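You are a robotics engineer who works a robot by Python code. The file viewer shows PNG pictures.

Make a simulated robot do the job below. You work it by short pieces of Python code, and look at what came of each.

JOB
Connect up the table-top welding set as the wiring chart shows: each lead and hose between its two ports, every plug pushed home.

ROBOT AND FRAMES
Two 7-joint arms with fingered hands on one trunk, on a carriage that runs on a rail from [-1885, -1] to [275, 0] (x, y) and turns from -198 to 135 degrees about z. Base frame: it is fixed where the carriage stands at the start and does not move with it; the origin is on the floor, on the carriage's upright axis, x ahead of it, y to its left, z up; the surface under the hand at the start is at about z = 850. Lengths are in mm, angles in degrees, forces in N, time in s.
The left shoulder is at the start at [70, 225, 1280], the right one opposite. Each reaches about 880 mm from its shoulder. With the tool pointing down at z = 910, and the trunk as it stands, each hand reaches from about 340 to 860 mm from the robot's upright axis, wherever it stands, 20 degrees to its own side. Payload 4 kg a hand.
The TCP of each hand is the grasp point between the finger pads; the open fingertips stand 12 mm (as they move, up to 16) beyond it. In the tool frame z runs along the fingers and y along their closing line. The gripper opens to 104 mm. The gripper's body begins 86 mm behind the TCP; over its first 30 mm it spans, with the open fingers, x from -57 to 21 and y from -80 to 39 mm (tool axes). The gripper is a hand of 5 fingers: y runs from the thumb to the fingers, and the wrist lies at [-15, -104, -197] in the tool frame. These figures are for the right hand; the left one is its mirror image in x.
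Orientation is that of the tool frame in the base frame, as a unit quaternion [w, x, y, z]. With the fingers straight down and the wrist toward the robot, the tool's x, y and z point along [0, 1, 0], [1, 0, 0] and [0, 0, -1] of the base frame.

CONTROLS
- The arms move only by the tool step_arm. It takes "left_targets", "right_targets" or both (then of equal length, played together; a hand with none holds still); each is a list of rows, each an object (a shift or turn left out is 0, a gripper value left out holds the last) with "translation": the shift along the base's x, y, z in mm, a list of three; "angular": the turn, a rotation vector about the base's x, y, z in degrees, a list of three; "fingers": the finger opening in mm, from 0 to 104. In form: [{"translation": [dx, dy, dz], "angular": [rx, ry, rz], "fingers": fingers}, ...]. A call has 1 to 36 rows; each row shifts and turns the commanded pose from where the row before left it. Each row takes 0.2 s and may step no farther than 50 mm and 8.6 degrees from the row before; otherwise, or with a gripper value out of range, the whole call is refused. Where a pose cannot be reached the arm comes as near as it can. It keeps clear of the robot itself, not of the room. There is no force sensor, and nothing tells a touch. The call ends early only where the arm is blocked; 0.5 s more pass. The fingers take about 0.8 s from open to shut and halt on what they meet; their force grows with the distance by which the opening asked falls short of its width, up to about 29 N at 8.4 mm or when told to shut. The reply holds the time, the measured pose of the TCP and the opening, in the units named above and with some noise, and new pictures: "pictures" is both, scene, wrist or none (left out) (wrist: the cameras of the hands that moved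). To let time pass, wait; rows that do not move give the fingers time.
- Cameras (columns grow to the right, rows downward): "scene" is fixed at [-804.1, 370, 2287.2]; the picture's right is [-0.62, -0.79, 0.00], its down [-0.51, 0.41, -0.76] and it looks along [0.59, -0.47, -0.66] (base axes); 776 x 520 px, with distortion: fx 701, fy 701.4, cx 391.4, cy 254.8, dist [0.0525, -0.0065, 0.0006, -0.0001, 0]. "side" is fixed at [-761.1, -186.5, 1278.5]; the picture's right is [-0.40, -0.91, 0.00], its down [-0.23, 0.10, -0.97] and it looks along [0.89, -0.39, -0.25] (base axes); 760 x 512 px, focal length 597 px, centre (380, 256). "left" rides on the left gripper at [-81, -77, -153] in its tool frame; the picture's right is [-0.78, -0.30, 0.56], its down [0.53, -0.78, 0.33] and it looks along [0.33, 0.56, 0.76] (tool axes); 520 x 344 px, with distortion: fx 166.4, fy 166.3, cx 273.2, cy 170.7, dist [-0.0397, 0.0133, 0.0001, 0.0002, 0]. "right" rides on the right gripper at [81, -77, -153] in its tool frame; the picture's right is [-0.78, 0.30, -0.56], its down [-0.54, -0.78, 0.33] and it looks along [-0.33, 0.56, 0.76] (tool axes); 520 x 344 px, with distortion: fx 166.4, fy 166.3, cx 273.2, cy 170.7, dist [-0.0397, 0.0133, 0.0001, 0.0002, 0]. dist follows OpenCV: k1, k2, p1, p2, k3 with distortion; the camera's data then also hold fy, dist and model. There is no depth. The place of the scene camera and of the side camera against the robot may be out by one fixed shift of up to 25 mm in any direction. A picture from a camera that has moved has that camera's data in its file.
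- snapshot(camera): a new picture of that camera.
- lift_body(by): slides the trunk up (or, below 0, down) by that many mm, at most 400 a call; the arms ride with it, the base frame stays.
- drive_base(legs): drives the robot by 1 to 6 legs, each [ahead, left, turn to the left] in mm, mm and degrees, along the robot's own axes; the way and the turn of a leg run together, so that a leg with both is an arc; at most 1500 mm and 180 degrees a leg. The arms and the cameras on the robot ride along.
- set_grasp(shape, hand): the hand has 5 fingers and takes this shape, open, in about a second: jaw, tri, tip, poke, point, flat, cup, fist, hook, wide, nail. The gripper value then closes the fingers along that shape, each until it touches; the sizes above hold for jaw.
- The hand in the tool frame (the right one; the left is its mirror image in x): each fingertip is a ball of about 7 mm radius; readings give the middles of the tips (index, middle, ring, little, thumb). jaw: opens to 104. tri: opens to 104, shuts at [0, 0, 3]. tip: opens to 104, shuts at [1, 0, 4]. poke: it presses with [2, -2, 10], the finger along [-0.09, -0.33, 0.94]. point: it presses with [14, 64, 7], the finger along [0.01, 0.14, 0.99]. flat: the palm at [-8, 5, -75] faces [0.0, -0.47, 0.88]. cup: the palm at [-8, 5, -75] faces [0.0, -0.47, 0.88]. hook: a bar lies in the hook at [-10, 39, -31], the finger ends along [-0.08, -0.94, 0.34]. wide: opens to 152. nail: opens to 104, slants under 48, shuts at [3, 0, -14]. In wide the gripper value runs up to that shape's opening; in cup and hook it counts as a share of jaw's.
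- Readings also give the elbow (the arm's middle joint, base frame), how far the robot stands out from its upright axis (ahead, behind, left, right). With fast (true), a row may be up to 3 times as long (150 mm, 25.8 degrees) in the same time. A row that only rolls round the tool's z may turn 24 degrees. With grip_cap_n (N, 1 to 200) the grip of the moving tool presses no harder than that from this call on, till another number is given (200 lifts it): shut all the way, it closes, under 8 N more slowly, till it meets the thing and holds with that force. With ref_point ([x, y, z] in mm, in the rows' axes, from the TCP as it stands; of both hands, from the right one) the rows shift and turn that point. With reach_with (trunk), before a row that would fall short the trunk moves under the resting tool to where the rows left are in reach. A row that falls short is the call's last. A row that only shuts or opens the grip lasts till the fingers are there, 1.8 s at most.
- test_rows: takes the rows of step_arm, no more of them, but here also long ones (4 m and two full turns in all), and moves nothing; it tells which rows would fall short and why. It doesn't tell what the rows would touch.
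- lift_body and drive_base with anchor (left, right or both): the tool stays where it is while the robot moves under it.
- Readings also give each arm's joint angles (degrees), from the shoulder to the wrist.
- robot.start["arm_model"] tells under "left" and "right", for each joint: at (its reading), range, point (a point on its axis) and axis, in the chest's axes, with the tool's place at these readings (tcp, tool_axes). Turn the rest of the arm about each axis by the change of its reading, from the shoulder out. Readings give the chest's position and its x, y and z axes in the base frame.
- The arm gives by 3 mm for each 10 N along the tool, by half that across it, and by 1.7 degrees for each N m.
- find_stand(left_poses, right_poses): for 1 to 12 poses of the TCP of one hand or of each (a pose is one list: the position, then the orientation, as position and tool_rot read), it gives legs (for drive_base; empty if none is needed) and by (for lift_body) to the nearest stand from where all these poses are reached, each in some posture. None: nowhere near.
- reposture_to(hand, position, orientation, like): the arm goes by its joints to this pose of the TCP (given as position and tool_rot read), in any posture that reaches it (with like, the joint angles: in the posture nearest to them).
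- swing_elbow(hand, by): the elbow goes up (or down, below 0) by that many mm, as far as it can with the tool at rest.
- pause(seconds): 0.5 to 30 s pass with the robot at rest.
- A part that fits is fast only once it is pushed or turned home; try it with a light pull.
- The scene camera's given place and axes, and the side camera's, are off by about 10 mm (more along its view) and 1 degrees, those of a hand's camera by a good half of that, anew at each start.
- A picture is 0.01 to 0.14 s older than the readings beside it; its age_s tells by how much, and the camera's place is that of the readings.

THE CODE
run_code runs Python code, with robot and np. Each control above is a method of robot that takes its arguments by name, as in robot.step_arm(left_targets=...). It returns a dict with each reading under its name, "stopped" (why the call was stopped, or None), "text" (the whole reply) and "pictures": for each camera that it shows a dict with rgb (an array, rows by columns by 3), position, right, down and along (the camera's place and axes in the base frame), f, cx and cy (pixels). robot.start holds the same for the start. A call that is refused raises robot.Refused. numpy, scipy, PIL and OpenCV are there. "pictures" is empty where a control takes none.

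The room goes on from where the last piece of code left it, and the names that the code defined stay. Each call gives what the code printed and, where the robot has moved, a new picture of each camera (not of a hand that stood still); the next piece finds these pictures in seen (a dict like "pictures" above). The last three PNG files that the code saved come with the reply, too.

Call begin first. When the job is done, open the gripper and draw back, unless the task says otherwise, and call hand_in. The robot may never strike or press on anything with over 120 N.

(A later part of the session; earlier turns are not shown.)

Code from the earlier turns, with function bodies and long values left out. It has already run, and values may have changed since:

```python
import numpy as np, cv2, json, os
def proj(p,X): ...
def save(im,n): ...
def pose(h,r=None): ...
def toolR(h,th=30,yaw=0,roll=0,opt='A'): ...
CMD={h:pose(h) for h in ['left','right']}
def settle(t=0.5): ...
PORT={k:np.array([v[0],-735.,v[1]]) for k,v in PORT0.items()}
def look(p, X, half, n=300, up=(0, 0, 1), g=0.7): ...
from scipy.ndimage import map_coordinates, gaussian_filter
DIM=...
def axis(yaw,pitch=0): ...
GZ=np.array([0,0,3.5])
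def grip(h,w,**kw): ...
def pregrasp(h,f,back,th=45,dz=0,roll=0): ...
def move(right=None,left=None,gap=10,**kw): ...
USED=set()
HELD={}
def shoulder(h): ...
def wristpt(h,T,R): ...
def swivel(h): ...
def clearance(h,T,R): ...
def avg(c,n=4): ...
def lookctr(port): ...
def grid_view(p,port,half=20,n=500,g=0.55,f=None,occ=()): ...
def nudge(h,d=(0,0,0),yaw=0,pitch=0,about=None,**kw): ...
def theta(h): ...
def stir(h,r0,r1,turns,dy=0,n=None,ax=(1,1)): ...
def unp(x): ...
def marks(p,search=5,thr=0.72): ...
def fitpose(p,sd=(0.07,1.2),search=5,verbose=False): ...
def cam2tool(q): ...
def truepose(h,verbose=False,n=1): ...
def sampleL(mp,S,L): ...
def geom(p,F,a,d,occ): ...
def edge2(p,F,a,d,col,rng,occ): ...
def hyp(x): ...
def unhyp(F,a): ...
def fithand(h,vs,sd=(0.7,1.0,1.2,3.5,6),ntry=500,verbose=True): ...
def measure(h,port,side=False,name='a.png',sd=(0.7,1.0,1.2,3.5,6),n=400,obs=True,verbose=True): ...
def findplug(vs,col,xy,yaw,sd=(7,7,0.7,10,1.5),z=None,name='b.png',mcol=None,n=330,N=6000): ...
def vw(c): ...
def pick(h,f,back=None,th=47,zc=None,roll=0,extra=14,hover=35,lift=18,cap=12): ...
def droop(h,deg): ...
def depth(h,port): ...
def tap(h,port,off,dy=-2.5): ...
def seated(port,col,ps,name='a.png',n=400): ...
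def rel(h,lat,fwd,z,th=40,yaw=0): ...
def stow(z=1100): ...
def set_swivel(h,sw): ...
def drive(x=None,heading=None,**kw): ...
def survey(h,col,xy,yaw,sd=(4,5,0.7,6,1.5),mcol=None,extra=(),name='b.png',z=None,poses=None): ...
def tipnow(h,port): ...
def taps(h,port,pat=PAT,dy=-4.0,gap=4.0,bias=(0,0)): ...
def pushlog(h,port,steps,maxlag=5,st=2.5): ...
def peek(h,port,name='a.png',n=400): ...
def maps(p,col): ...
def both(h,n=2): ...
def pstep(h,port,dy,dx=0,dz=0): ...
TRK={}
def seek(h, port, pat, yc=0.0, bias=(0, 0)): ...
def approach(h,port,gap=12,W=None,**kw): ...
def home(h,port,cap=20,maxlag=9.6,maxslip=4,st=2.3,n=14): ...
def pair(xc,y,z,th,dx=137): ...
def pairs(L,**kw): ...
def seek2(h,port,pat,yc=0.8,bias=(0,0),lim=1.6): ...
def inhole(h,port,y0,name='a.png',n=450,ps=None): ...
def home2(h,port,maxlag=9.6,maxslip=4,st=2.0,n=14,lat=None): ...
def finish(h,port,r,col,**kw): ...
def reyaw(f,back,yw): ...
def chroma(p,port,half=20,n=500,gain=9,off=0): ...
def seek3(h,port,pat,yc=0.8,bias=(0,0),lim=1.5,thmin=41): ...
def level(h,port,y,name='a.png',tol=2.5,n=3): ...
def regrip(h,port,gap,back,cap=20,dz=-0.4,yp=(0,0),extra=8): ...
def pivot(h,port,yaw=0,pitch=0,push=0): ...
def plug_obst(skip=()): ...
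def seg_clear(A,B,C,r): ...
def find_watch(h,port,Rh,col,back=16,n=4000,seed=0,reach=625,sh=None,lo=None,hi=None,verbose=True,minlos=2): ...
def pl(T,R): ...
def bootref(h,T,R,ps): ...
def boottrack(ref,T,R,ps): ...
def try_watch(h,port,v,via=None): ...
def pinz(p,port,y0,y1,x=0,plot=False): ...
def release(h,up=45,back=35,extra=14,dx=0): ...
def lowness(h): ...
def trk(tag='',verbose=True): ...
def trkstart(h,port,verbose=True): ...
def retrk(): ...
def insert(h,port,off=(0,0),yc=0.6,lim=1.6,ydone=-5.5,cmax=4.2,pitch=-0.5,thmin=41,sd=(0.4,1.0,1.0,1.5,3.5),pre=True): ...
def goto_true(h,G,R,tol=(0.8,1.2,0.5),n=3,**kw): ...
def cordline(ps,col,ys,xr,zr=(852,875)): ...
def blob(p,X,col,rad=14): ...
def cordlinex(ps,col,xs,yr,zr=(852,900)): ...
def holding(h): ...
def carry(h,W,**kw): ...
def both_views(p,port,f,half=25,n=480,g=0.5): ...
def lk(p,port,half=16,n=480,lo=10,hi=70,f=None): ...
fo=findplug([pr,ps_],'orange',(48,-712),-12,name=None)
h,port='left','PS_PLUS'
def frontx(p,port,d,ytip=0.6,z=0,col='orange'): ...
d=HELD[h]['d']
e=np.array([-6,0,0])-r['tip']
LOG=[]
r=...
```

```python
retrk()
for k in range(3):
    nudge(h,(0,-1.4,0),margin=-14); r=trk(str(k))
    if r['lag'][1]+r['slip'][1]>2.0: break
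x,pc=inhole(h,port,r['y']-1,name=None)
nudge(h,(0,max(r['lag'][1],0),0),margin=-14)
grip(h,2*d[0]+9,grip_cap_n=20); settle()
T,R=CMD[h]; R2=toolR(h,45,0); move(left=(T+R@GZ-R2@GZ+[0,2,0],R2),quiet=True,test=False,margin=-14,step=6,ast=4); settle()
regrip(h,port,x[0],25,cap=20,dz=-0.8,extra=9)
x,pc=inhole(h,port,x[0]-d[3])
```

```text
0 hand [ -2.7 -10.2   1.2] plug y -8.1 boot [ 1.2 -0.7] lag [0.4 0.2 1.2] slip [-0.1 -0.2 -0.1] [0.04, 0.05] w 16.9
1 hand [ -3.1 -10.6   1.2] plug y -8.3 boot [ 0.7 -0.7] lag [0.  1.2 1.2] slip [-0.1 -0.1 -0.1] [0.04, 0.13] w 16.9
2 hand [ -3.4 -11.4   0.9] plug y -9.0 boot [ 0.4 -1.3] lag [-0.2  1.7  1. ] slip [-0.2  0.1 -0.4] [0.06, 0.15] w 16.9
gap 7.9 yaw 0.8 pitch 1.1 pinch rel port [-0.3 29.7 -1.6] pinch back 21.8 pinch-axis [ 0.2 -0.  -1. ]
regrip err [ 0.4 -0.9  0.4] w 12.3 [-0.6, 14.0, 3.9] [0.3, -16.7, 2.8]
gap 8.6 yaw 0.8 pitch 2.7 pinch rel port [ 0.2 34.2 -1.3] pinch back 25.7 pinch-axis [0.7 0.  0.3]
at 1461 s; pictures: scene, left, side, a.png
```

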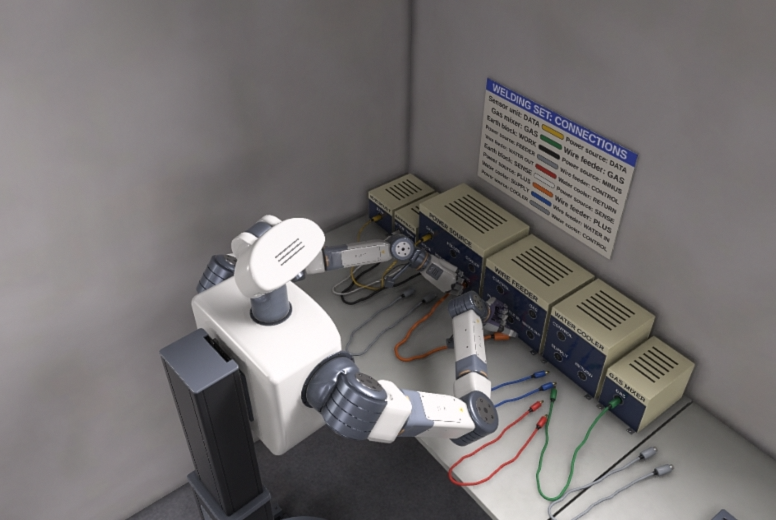

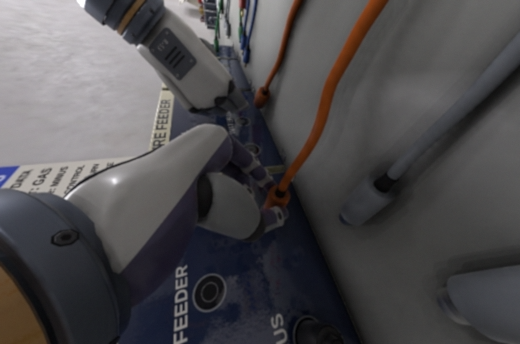

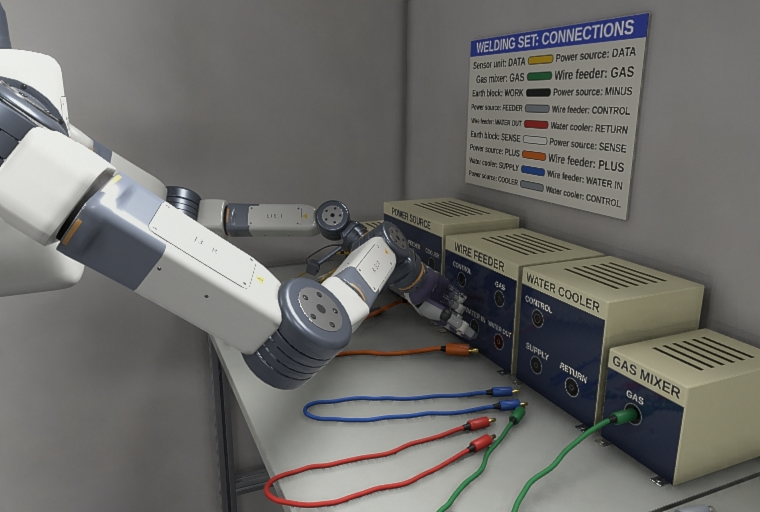

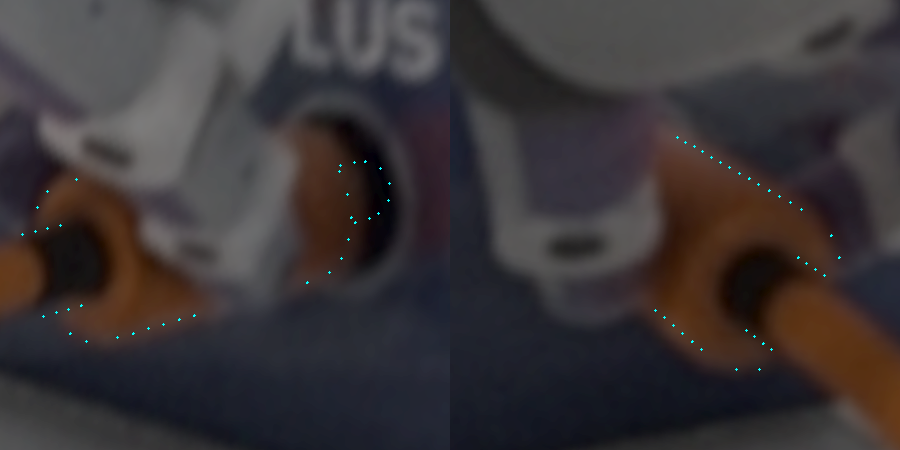

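```python
trkstart(h,port); r0=trk()
r=home2(h,port,maxlag=9.6,maxslip=3.5,st=1.8,lat=(r0['tip'][0]-0.2,r0['tip'][2]+0.7))
```

```text
track from [ 0.  -9.6 -0. ] boot [ 0.  49.4 -0. ] [612, 839]
 hand [ 0.  -9.6 -0. ] plug y -9.6 boot [-0. -0.] lag [-0. -0.  0.] slip [-0.  0. -0.] [0.01, 0.01] w 12.3
0 hand [ -0.3 -10.2   0.4] plug y -9.8 boot [-0.6  0.4] lag [-0.1  1.2  0.1] slip [-0.4  0.4 -0.2] [0.07, 0.1] w 12.3
1 hand [ -0.3 -10.5   0.9] plug y -9.8 boot [-0.6  1.1] lag [-0.2  2.6  0.4] slip [-0.4  0.7 -0.1] [0.1, 0.14] w 12.3
2 hand [ -1.  -11.5   0.6] plug y -10.3 boot [-1.5  0.4] lag [-0.9  3.5  0.3] slip [-0.6  1.2 -0.6] [0.11, 0.22] w 12.3
3 hand [ -0.8 -12.7   0.7] plug y -11.0 boot [-0.9  0.6] lag [-1.1  4.1  0.3] slip [-0.5  1.8 -0.5] [0.14, 0.22] w 12.3
4 hand [ -0.4 -12.9   0.6] plug y -11.2 boot [-0.5  0.6] lag [-1.1  5.7  0.3] slip [-0.5  1.7 -0.5] [0.13, 0.22] w 12.3
5 hand [ -0.5 -13.9   0.5] plug y -12.1 boot [0.  0.7] lag [-1.3  6.5  0.2] slip [ 0.1  1.8 -0.3] [0.11, 0.27] w 13.2
6 hand [ -0.2 -16.6   0.6] plug y -15.6 boot [-0.   0.9] lag [-1.3  5.6  0.2] slip [-0.1  1.1 -0.1] [0.1, 0.3] w 13.2
7 hand [ -0.4 -17.3   0.9] plug y -15.6 boot [-0.   1.5] lag [-1.5  6.7  0.4] slip [0.1 1.7 0.1] [0.16, 0.34] w 13.0
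8 hand [ -0.7 -18.    1.4] plug y -15.8 boot [-0.1  2. ] lag [-1.9  7.8  1.2] slip [0.3 2.1 0. ] [0.16, 0.35] w 13.0
9 hand [ -0.6 -18.7   1.6] plug y -15.8 boot [0.1 2.1] lag [-2.   8.9  1.9] slip [ 0.2  2.9 -0.1] [0.17, 0.39] w 13.3
10 hand [ -0.6 -19.2   1.7] plug y -15.9 boot [0.1 2.2] lag [-2.3 10.2  2.7] slip [ 0.2  3.4 -0.2] [0.17, 0.4] w 13.4
theta 44.2 [(np.float64(17.3), 'lilk', 'box'), (np.float64(22.3), 'ringk', 'box')]
at 1473 s; pictures: scene, left, side, b.png
```

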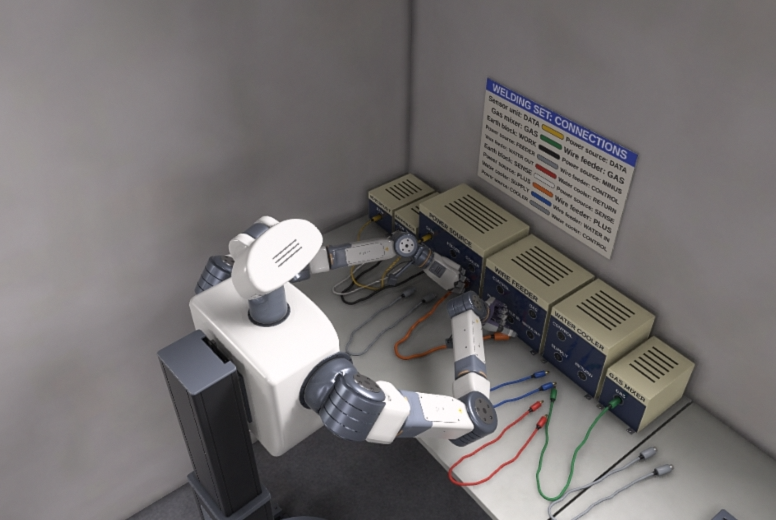

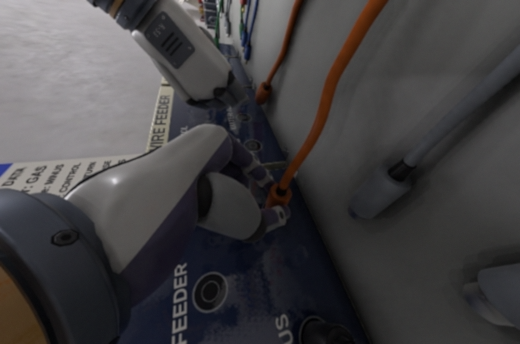

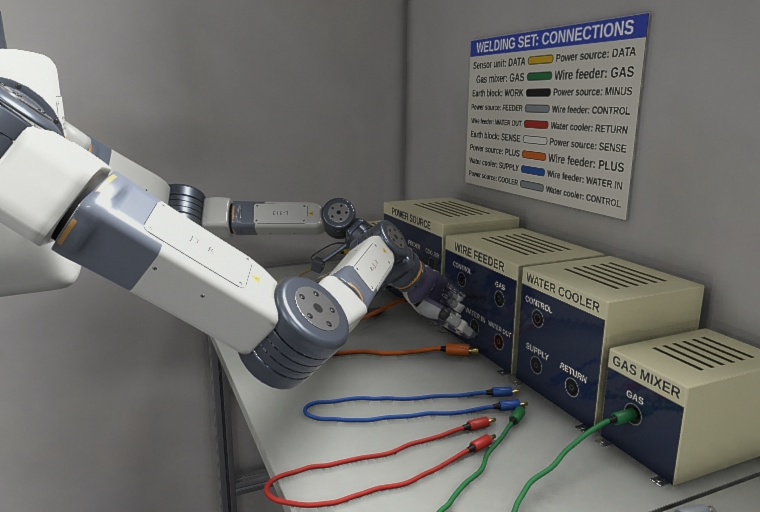

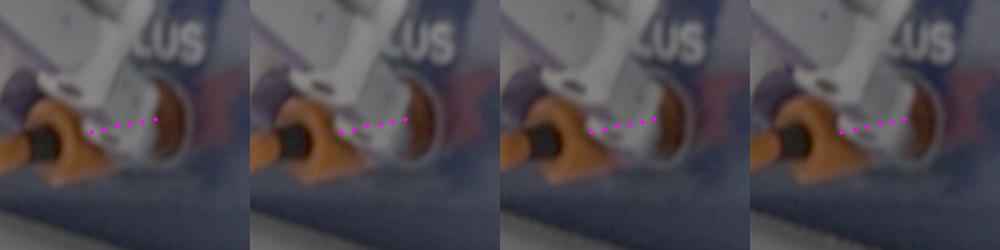

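```python
finish(h,port,r,'orange',up=50)
print(USED)
```

```text
PS_PLUS orange gap 1.7 yaw,pitch [0.3 0.4]
{'PS_SENSE', 'EB_WORK', 'EB_SENSE', 'PS_MINUS', 'SU_DATA', 'PS_DATA', 'PS_PLUS', 'GM_GAS'}
at 1478 s; pictures: scene, right, left, side, a.png
```

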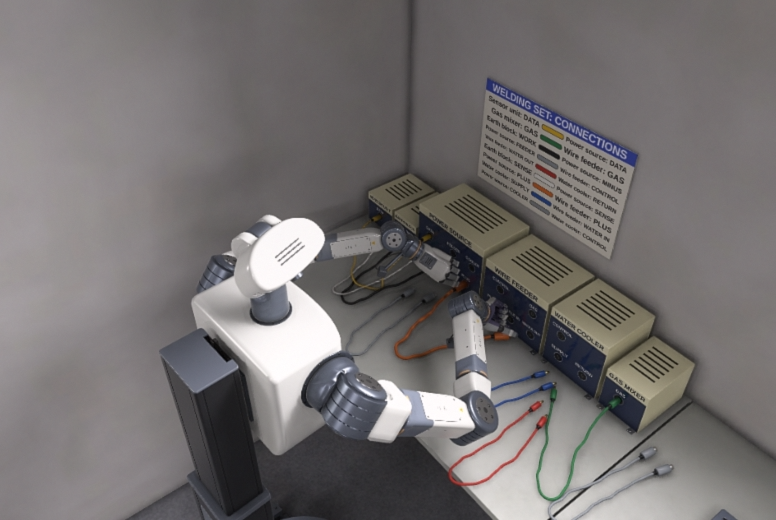

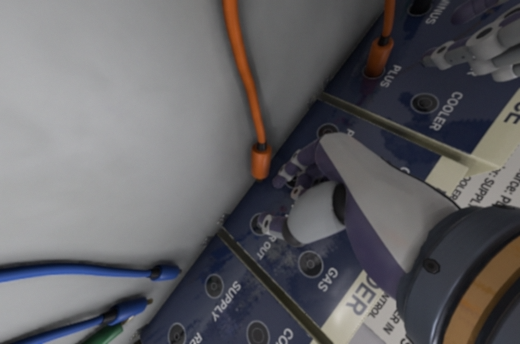

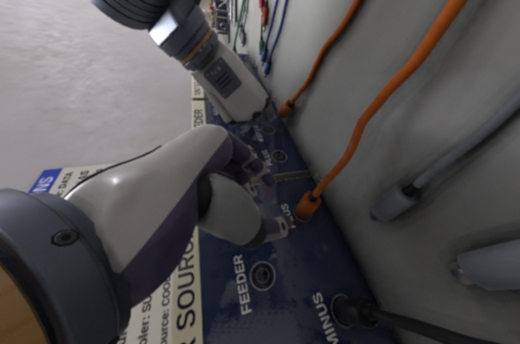

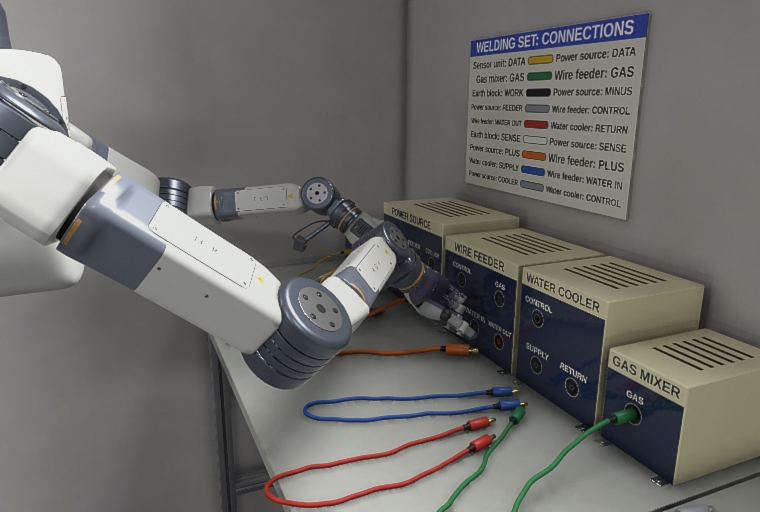

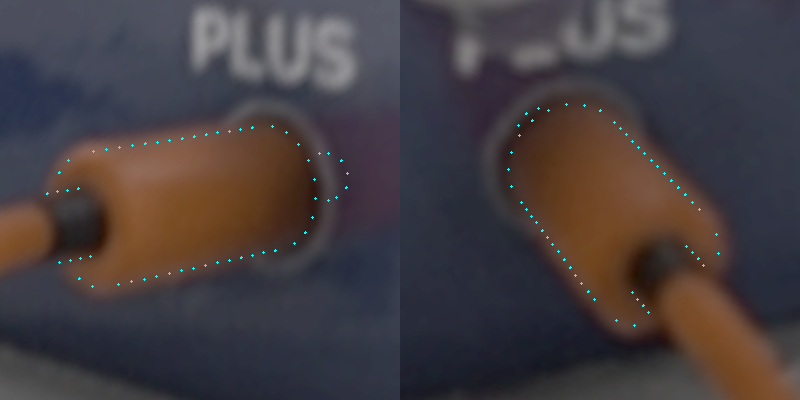

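```python
DIM['orange'][:4]=[10.7,39.3,4.4,17.3]; print(DIM['orange'],shoulder('left'),shoulder('right'))
T,R=CMD['right']
move(right=[(T+[0,40,50],R),(np.array([-110,-640,990.]),toolR('right',35,0))],quiet=True)
T,R=pregrasp('left',fo,24,47); print(np.linalg.norm(wristpt('left',T,R)-shoulder('left')),clearance('left',T,R)[:3])
move(left=(np.array([200,-650,980.]),toolR('left',35,-5)),quiet=True)
f=survey('left','orange',(75,-727),-22,extra=('right',),poses=[((-15,10,80),28,-8),((0,15,45),45,-15)])
```

```text
[10.7, 39.3, 4.4, 17.3, 5.2, 10] [ 336.1  -54.  1249.6] [-112.8  -84.6 1249.6]
620.6549068304146 [(np.float64(26.9), 'idxk', 'table'), (np.float64(32.3), 'cam', 'table'), (np.float64(34.0), 'midk', 'table')]
orange F [  74.4 -726.4  862.9] yp [-34.1  -0.5] n [50, 41, 57] score 74
at 1486 s; pictures: scene, right, left, side, b.png
```

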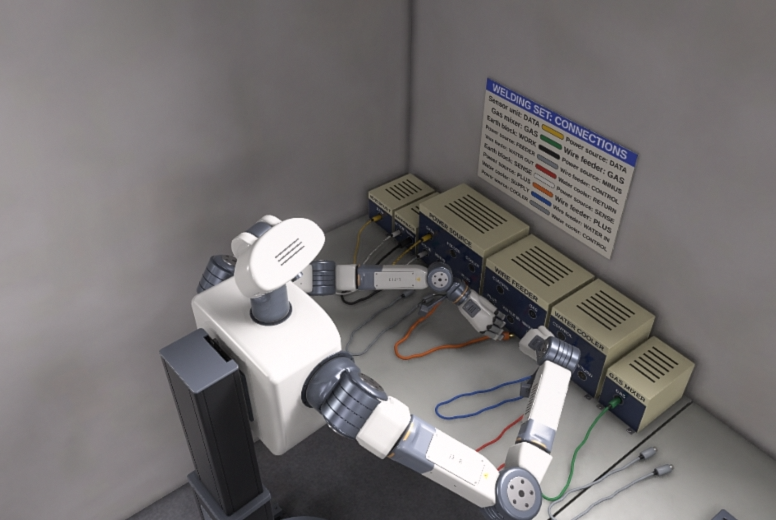

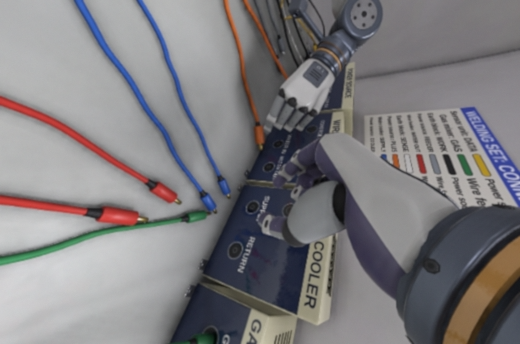

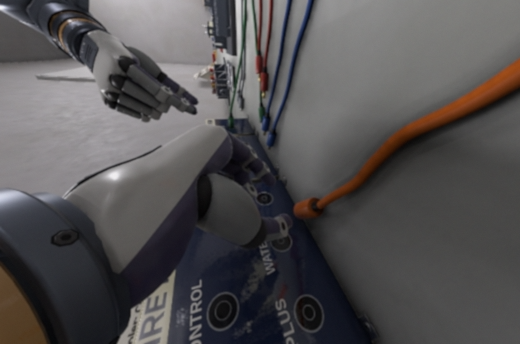

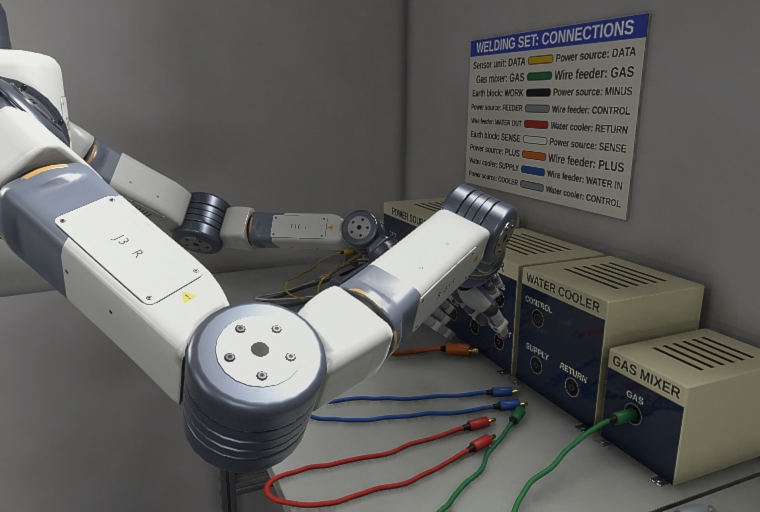

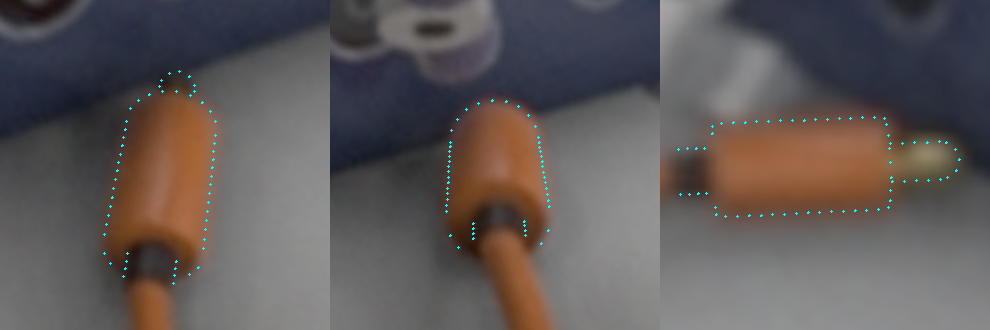

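```python
move(left=[(np.array([200,-650,980.]),toolR('left',35,-5)),(np.array([300,-630,1030.]),toolR('left',45,0))],quiet=True)
f=survey('right','orange',(74.4,-726.4),-34,poses=[((25,10,80),28,-30),((0,8,45),45,-34)],sd=(2,2,0.7,4,1.5))
T,R=pregrasp('right',f,24,47); print(clearance('right',T,R)[:4])
v=find_watch('right','WF_PLUS',toolR('right',44,3),'orange',back=23,reach=610,lo=[50,25,60,45,-35,0.],hi=[160,80,140,72,5,32.],minlos=1)
print(try_watch('right','WF_PLUS',v))
```

```text
orange F [  74.4 -726.7  862.9] yp [-32.2  -1.4] n [48, 44] score 56
[(np.float64(21.4), 'lilk', 'box'), (np.float64(23.0), 'ringk', 'box'), (np.float64(26.9), 'idxk', 'table'), (np.float64(30.4), 'midk', 'box')]
[65.0, 37.0, 138.0, 72.0, -15.0, 32.0] (np.float64(1.7982921101597995), np.float64(0.6828114685035176), np.float64(0.620837221587278), np.float64(1.0229781073767437), array([5.1, 1.5, 8.5, 2. , 5.2]), array([156., 175.,  78.]), array([407., 186.]), np.float64(19.035932914605))
(True, 'every row is in reach\nleft fingertips at the last pose, as now bent (base frame): [[214.0, -711.0, 1045.0], [261.0, -676.0, 1050.0], [274.0, -676.0, 1065.0], [282.0, -676.0, 1076.0], [255.0, -721.0, 1')
at 1492 s; pictures: scene, right, left, side, b.png
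```

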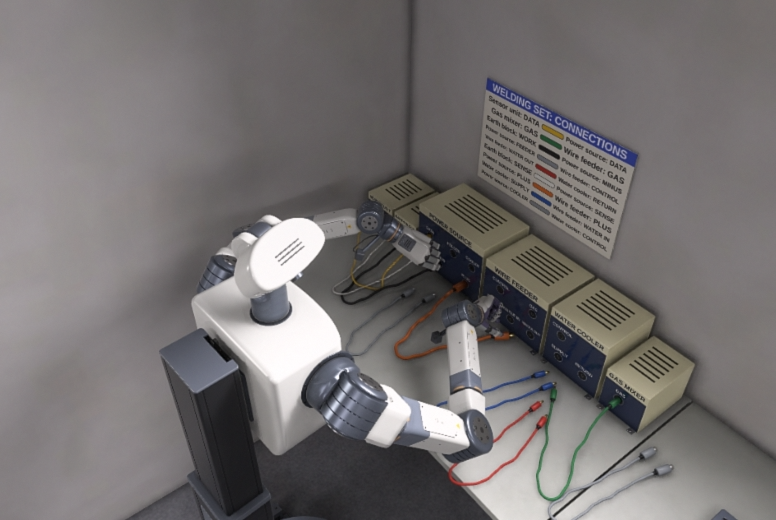

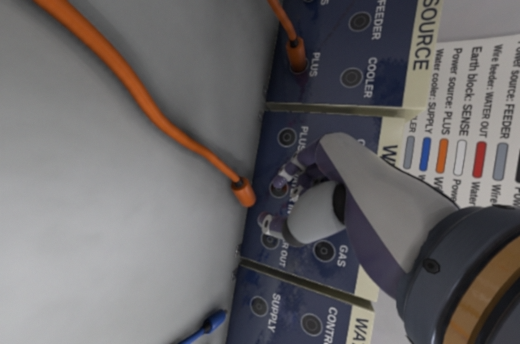

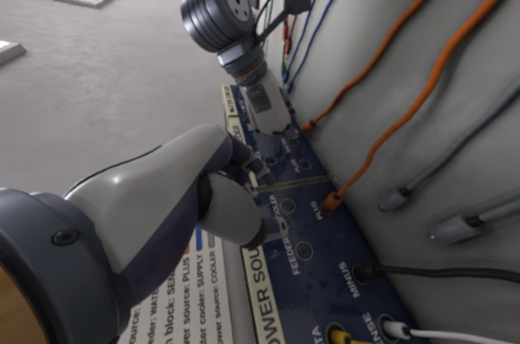

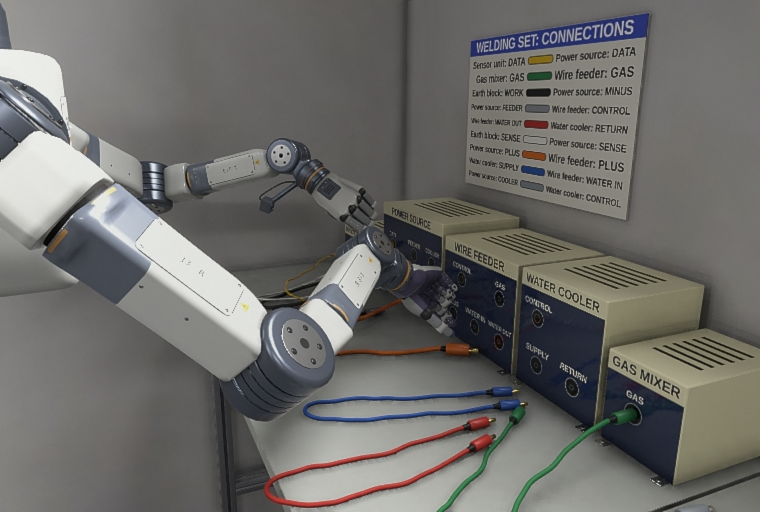

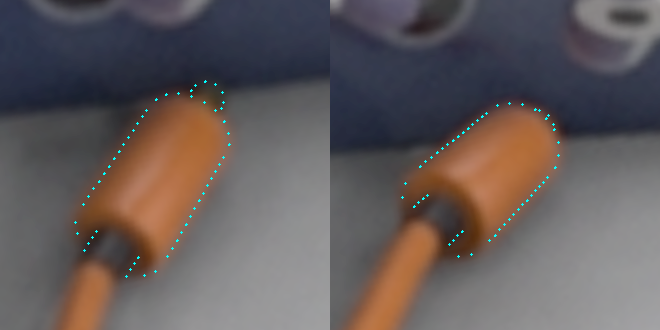

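```python
h,port='right','WF_PLUS'
f['yp'][0]=-33; f['a']=axis(-33)
pick(h,f,back=24,cap=14,th=51,zc=861.5,extra=12)
print(holding(h),lowness(h))
carry(h,[(np.array([110,-685,890.]),toolR(h,50,-22)),(np.array([165,-680,897.]),toolR(h,47,0))],step=12,ast=5)
WT=[66,38,136,71,-15,31]
approach(h,port,gap=11,W=WT)
f=measure(h,port); print(lowness(h),theta(h))
```

```text
right pick err [-0.1  0.2 -0.1] w 16.9 [0.2, 14.8, 4.4] [1.7, -15.8, 2.8]
True (-2.3, 24.6)
right prior [-0.7 -1.  24.2  0.  -5.8] fit [-1.9 -1.9 23.   0.4 -2.5] n [12, 30]
tip-port [ 1.1 10.5  4.2] yaw,pitch [0.2 2.9] theta 50.7 marks [17, 15] w 16.1
(-0.7, 23.3) 50.73845044493141
at 1505 s; pictures: scene, right, left, side, a.png
```

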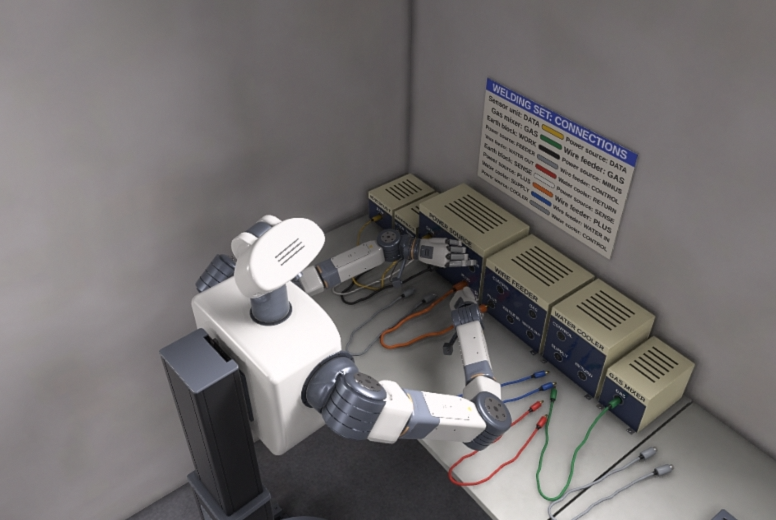

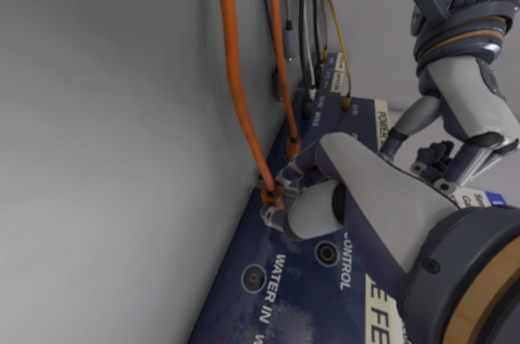

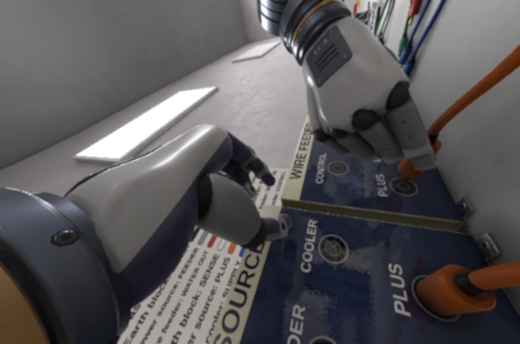

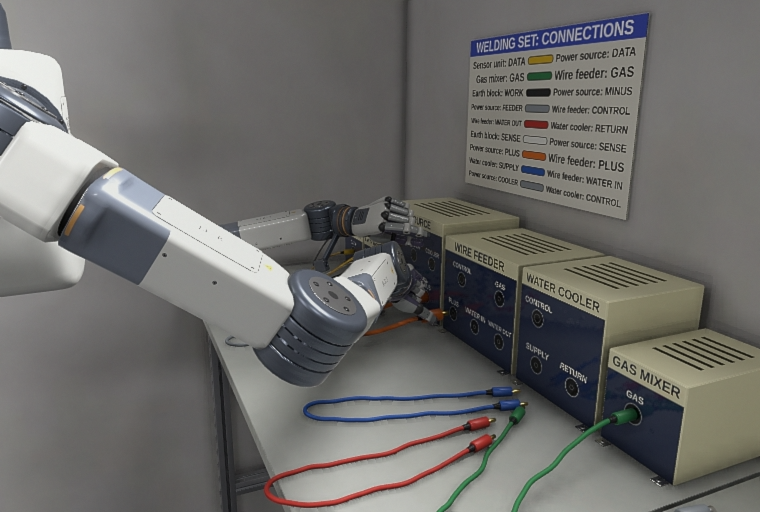

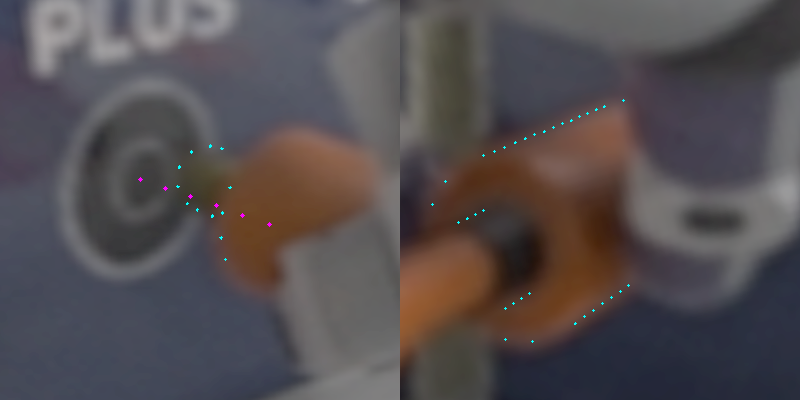

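```python
def slide_in(h,port,x0=4.5,span=9,tilt=6,z=0,pitch=0.5,yc=0.6,pre=1.3,side=False,thmin=38,step=1.0,sd=(0.4,1.0,1.0,1.5,3.5)):
    sg=1 if h=='right' else -1      # start on the finger side, slide toward the thumb side
    f=measure(h,port,sd=sd,name=None,side=side,verbose=False)
    nudge(h,np.array([sg*x0,4.5,z])-f['tip'],yaw=sg*tilt-f['yp'][0],pitch=max(pitch-f['yp'][1],thmin-theta(h)),margin=-14)
    f=measure(h,port,sd=sd,side=side,verbose=False); lo=lowness(h); print('   lowness,back',lo)
    if lo[0]>2.6: return 'low',None
    trkstart(h,port,verbose=False); r=trk(verbose=False)
    for k in range(2):
        e=np.array([sg*x0,0,z])-r['tip']; e[1]=min(2.3-r['y'],0)
        if k and abs(e[0])<0.8 and abs(e[2])<0.5: break
        nudge(h,e,margin=-14); r=trk(verbose=False)
    c0=r['lag'][1]+r['slip'][1]; ycon=None
    def show(): print('    y %.1f c %.1f'%(r['y'],c),'hand',np.round(r['tip'],1),'boot',np.round(r['B'][[0,2]],1),'slip',np.round(r['slip'],1),r['c'])
    st=max(r['y']-(yc-0.8),1.0)
    for k in range(5):
        nudge(h,(0,-st,np.clip((z-r['tip'][2])*0.5,-.5,.5)),margin=-14); r=trk(verbose=False); c=r['lag'][1]+r['slip'][1]-c0; st=1.0; show()
        if r['y']<-2.2: return 'in',r
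        if c>pre-0.2 and r['y']<yc+1.5: ycon=r['y']; break
    if ycon is None: ycon=r['y']
    s0=r['slip'][0]
    for k in range(int(span/step)):
        nudge(h,(-sg*step,float(np.clip((c-pre)*0.7,-1.0,0.5)),float(np.clip((z-r['tip'][2])*0.3,-0.4,0.4))),margin=-14); r=trk(verbose=False); c=r['lag'][1]+r['slip'][1]-c0; show()
        if r['y']<min(ycon-1.8,-1.5): return 'in',r
        if abs(r['slip'][0]-s0)>1.7: return 'caught',r
        if abs(r['slip'][2])>2.5: return 'pitch',r
    return 'none',r
res,r=slide_in(h,port,side=True); print(res)
save(np.hstack([grid_view(p,port,30,400)[0] for p in TRK['ps']]),'b.png')
```

```text
tip-port [ 1.8 10.9  4.3] yaw,pitch [0.7 3.2] theta 50.7 marks [17, 47, 15] w 16.1
tip-port [ 4.7  4.2 -0.7] yaw,pitch [5.7 0.5] theta 47.9 marks [17, 46, 12] w 16.2
   lowness,back (-0.7, 22.7)
    y 0.1 c 0.3 hand [ 4.9  0.2 -0.1] boot [-1.  -0.6] slip [ 0.2 -0.1  0. ] [0.06, 0.24]
    y -0.4 c 0.8 hand [ 4.4 -0.3 -0.1] boot [-1.4 -0.5] slip [ 0.1 -0.1  0.1] [0.08, 0.26]
    y -0.7 c 1.5 hand [ 5.2 -1.   0.1] boot [-0.4 -0.3] slip [0.4 0.3 0.1] [0.14, 0.35]
    y -0.4 c 1.6 hand [ 4.3 -1.1  0.5] boot [-1.9  0.2] slip [-0.2  0.7  0.3] [0.16, 0.36]
    y -0.7 c 1.1 hand [ 3.8 -0.7 -0.1] boot [-2.1 -0.6] slip [-0.  0. -0.] [0.14, 0.33]
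    y -3.3 c -1.4 hand [ 1.2 -3.  -0.2] boot [-4.9 -0.9] slip [-0.1 -0.3 -0.2] [0.25, 0.49]
in
at 1514 s; pictures: scene, right, side, a.png, b.png
```

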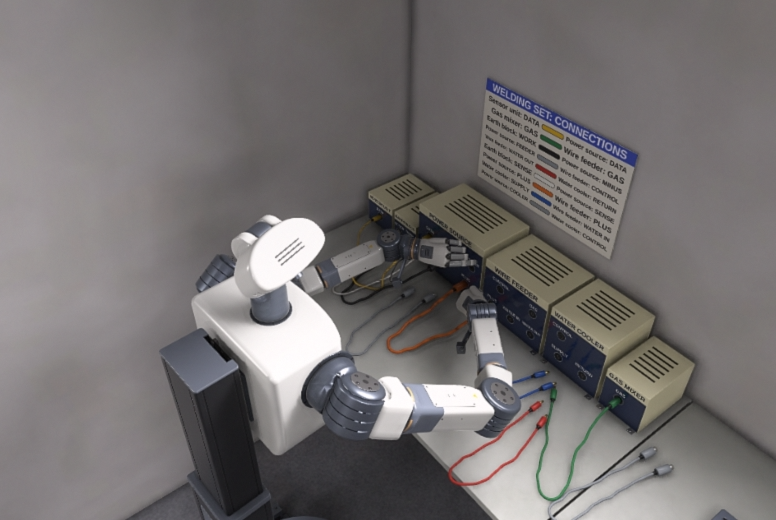

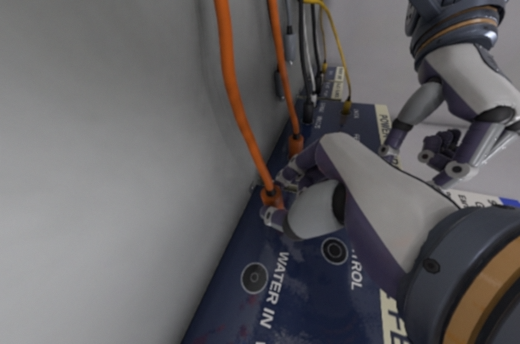

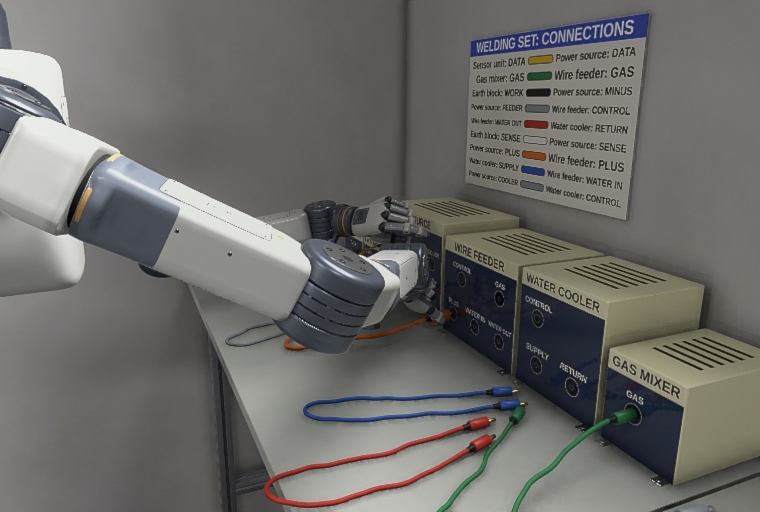

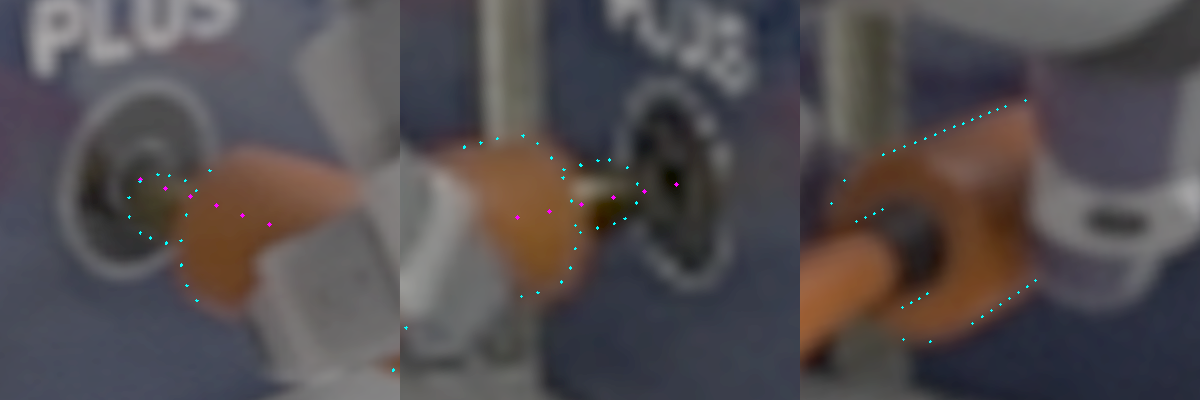

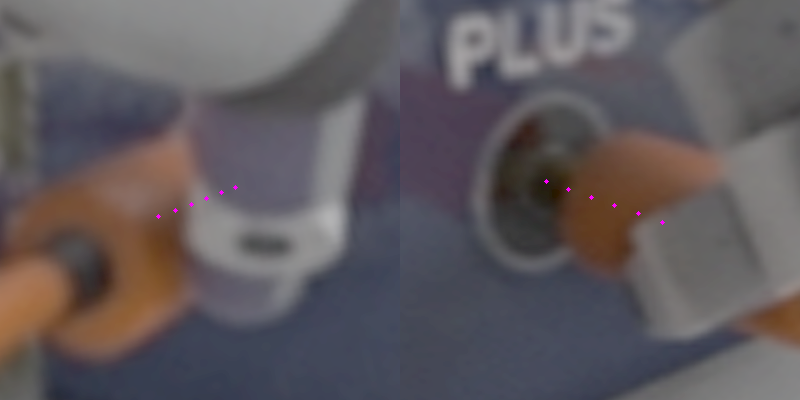

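```python
def feed(h,port,ydone=-8,cmax=2.6,n=8,Bt=(0,-0.3),thmin=36):
    d=HELD[h]['d']; L=d[1]+d[3]+3; retrk(); r=trk(verbose=False); c0=min(r['lag'][1],0)
    for k in range(n):
        B=r['B']; dy=float(np.clip(np.degrees((B[0]-Bt[0])/L)*0.7,-1.8,1.8)); dz=float(np.clip((Bt[1]-B[2])*0.5,-0.7,0.7))
        big=abs(dy)>1.2
        nudge(h,(0,-0.9 if big else -1.4,dz*0.6),yaw=dy,pitch=-dz*0.5 if theta(h)>thmin else 0,margin=-14); r=trk(verbose=False); c=r['lag'][1]+r['slip'][1]-c0
        print('    y %.1f c %.1f'%(r['y'],c),'hand',np.round(r['tip'],1),'boot',np.round(r['B'][[0,2]],1),'slip',np.round(r['slip'],1),r['c'])
        if r['y']<ydone or (c>cmax and not big): break
    return r
r=feed(h,port)
x,pc=inhole(h,port,r['y']); print(theta(h),clearance(h,*pose(h))[:2],swivel(h))
```

```text
y -4.7 c -0.7 hand [ 1.3 -4.1  0.5] boot [-2.5 -0.3] slip [ 0.4 -0.4  0.1] [0.13, 0.24]
    y -4.8 c 0.0 hand [ 1.  -3.6  0.8] boot [-0.7  0.5] slip [ 0.6 -1.1  0.3] [0.19, 0.4]
    y -5.5 c 0.7 hand [ 0.9 -4.5  0.8] boot [-0.3  0.3] slip [ 0.7 -1.   0.2] [0.21, 0.5]
    y -6.9 c 0.8 hand [ 1.2 -5.2 -0. ] boot [ 0.3 -1.1] slip [ 1.  -1.6 -0.4] [0.19, 0.54]
    y -7.9 c 1.2 hand [ 1.2 -6.2  0.2] boot [ 0.3 -0.8] slip [ 1.  -1.6 -0.3] [0.24, 0.61]
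    y -8.7 c 1.7 hand [ 1.4 -6.7  0.4] boot [ 0.9 -0.7] slip [ 1.4 -1.9 -0.5] [0.2, 0.74]
gap 9.2 yaw -0.7 pitch 1.0 pinch rel port [ 0.6 33.5 -1.3] pinch back 24.4 pinch-axis [ 0.2 -0.  -0.7]
47.86563015047568 [(np.float64(32.0), 'lilk', 'box'), (np.float64(35.8), 'ringk', 'box')] (69, 173, 565)
at 1520 s; pictures: scene, right, side, a.png
```

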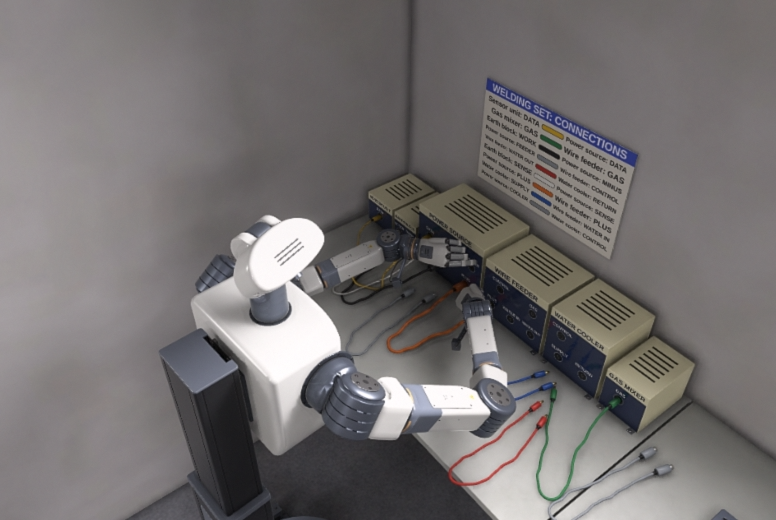

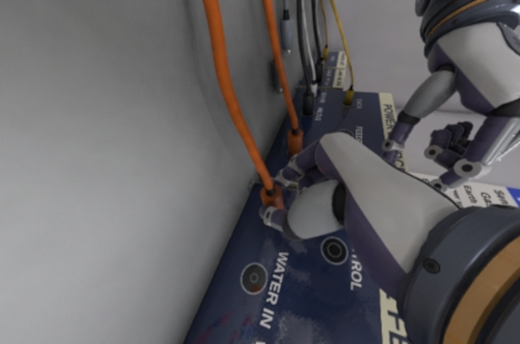

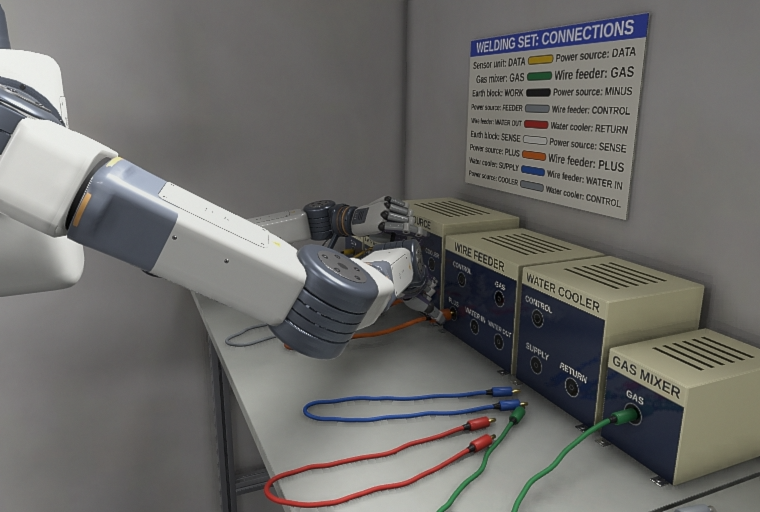

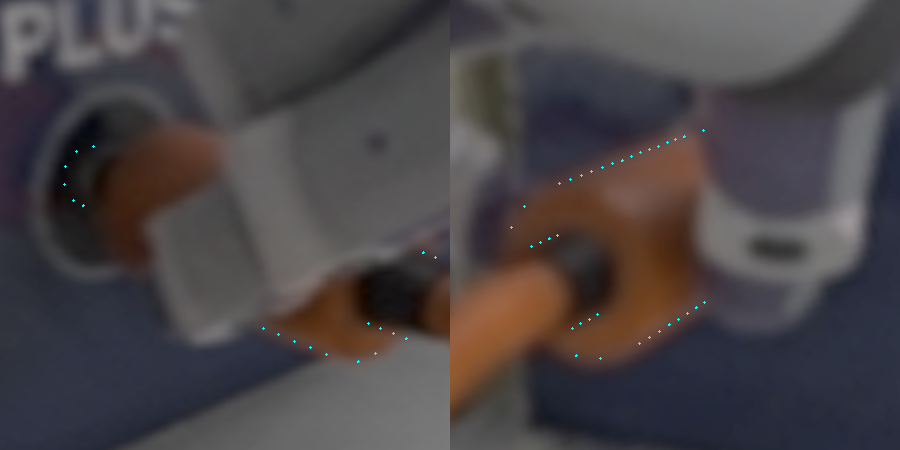

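```python
retrk(); grip(h,0,grip_cap_n=20); settle(); retrk(); r0=trk()
r=home2(h,port,maxlag=9.6,maxslip=3.5,st=1.8,lat=(r0['tip'][0]-0.4,r0['tip'][2]+0.3))
```

```text
hand [ 1.6 -8.2 -0.6] plug y -10.3 boot [ 1.1 -0.5] lag [-0.   1.2 -0.6] slip [-0.  0.  0.] [0.03, 0.02] w 16.5
0 hand [ 1.7 -9.5 -0.4] plug y -11.4 boot [ 1.2 -0.2] lag [ 0.4  1.8 -0.6] slip [0.  0.1 0. ] [0.06, 0.12] w 16.5
1 hand [ 1.9 -9.9  0.1] plug y -11.6 boot [1.3 0.4] lag [ 0.9  3.2 -0.1] slip [-0.   0.3  0.2] [0.1, 0.25] w 16.7
2 hand [  2.3 -11.2   0.1] plug y -12.8 boot [1.7 0.1] lag [1.8 3.6 0.1] slip [ 0.   0.5 -0.1] [0.12, 0.37] w 16.8
3 hand [  2.2 -11.6   0. ] plug y -13.2 boot [1.4 0.2] lag [2.3 5.  0.3] slip [-0.   0.5 -0.1] [0.14, 0.42] w 16.9
4 hand [  1.2 -13.    0.2] plug y -13.6 boot [-0.3 -0.5] lag [2.1 5.4 0.7] slip [-0.8  1.5 -0.8] [0.18, 0.34] w 16.9
5 hand [  1.  -13.1  -0.5] plug y -14.0 boot [-0.3 -1.5] lag [1.9 7.2 0.4] slip [-0.6  1.1 -1.3] [0.2, 0.29] w 16.9
6 hand [  1.8 -14.2  -0.3] plug y -15.3 boot [ 0.9 -1.4] lag [2.6 7.9 0.5] slip [-0.2  1.  -1.4] [0.25, 0.52] w 17.0
7 hand [  1.3 -17.1   0.1] plug y -18.3 boot [ 0.1 -0.7] lag [2.5 6.7 0.9] slip [-0.4  0.9 -1.1] [0.22, 0.62] w 17.0
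8 hand [  1.4 -18.1   0.4] plug y -19.0 boot [ 0.3 -0.3] lag [2.7 7.5 1.3] slip [-0.4  1.2 -0.9] [0.2, 0.68] w 17.0
9 hand [  1.4 -18.5   0.3] plug y -19.1 boot [ 0.3 -0.3] lag [2.8 9.  1.8] slip [-0.3  1.4 -0.9] [0.23, 0.72] w 17.0
10 hand [  1.4 -19.3   0.6] plug y -20.3 boot [ 1.  -0.2] lag [2.9 9.9 2.5] slip [ 0.4  1.1 -1.2] [0.25, 0.86] w 17.6
theta 47.5 [(np.float64(18.9), 'lilk', 'box'), (np.float64(22.8), 'ringk', 'box')]
at 1532 s; pictures: scene, right, side, b.png
```

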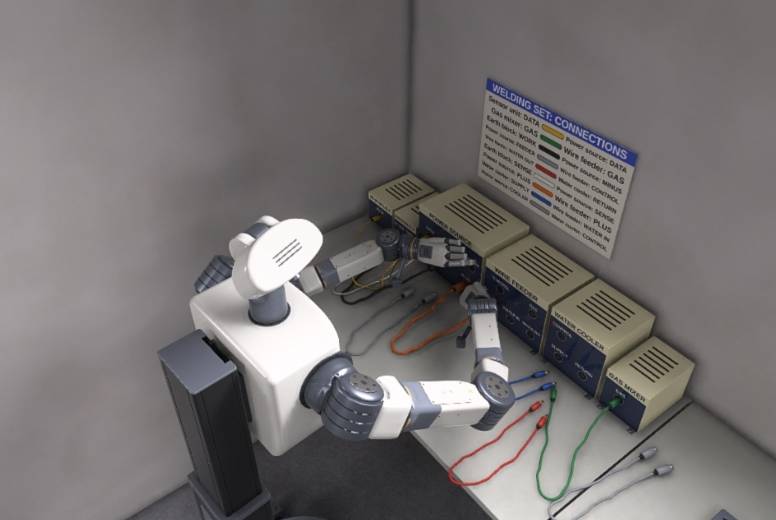

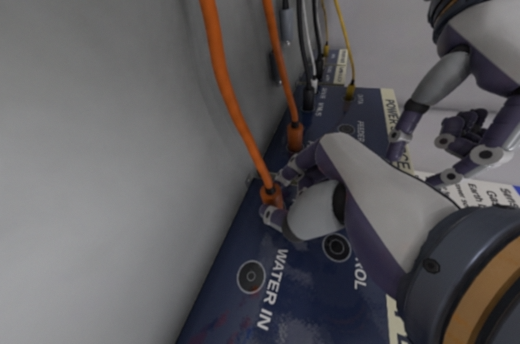

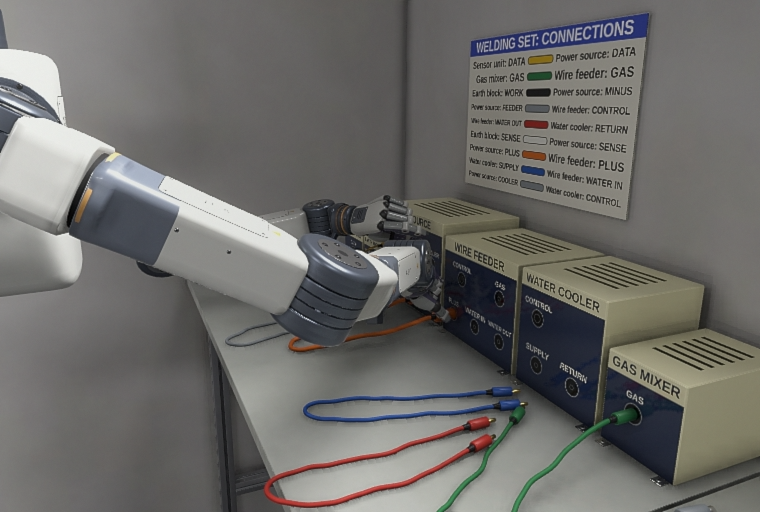

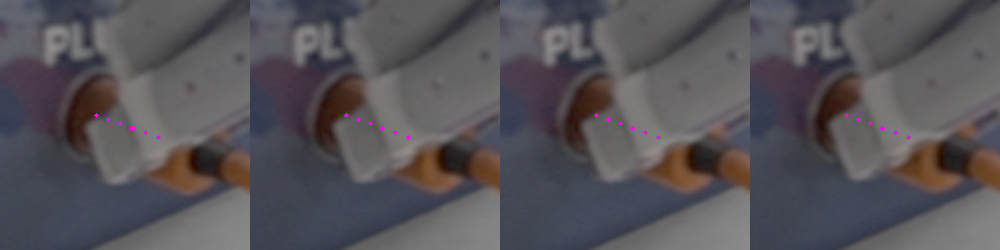

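```python
finish(h,port,r,'orange',up=22,dx=-22)
p=fitpose(avg('side',6),sd=(0.15,3))[0]
save(np.hstack([look(p,PORT[k]+[0,15,0],35,400,g=0.7)[0] for k in ('PS_PLUS','WF_PLUS')]),'b.png')
```

```text
WF_PLUS orange gap -0.6 yaw,pitch [1.8 0.3]
at 1537 s; pictures: scene, right, side, a.png, b.png
```

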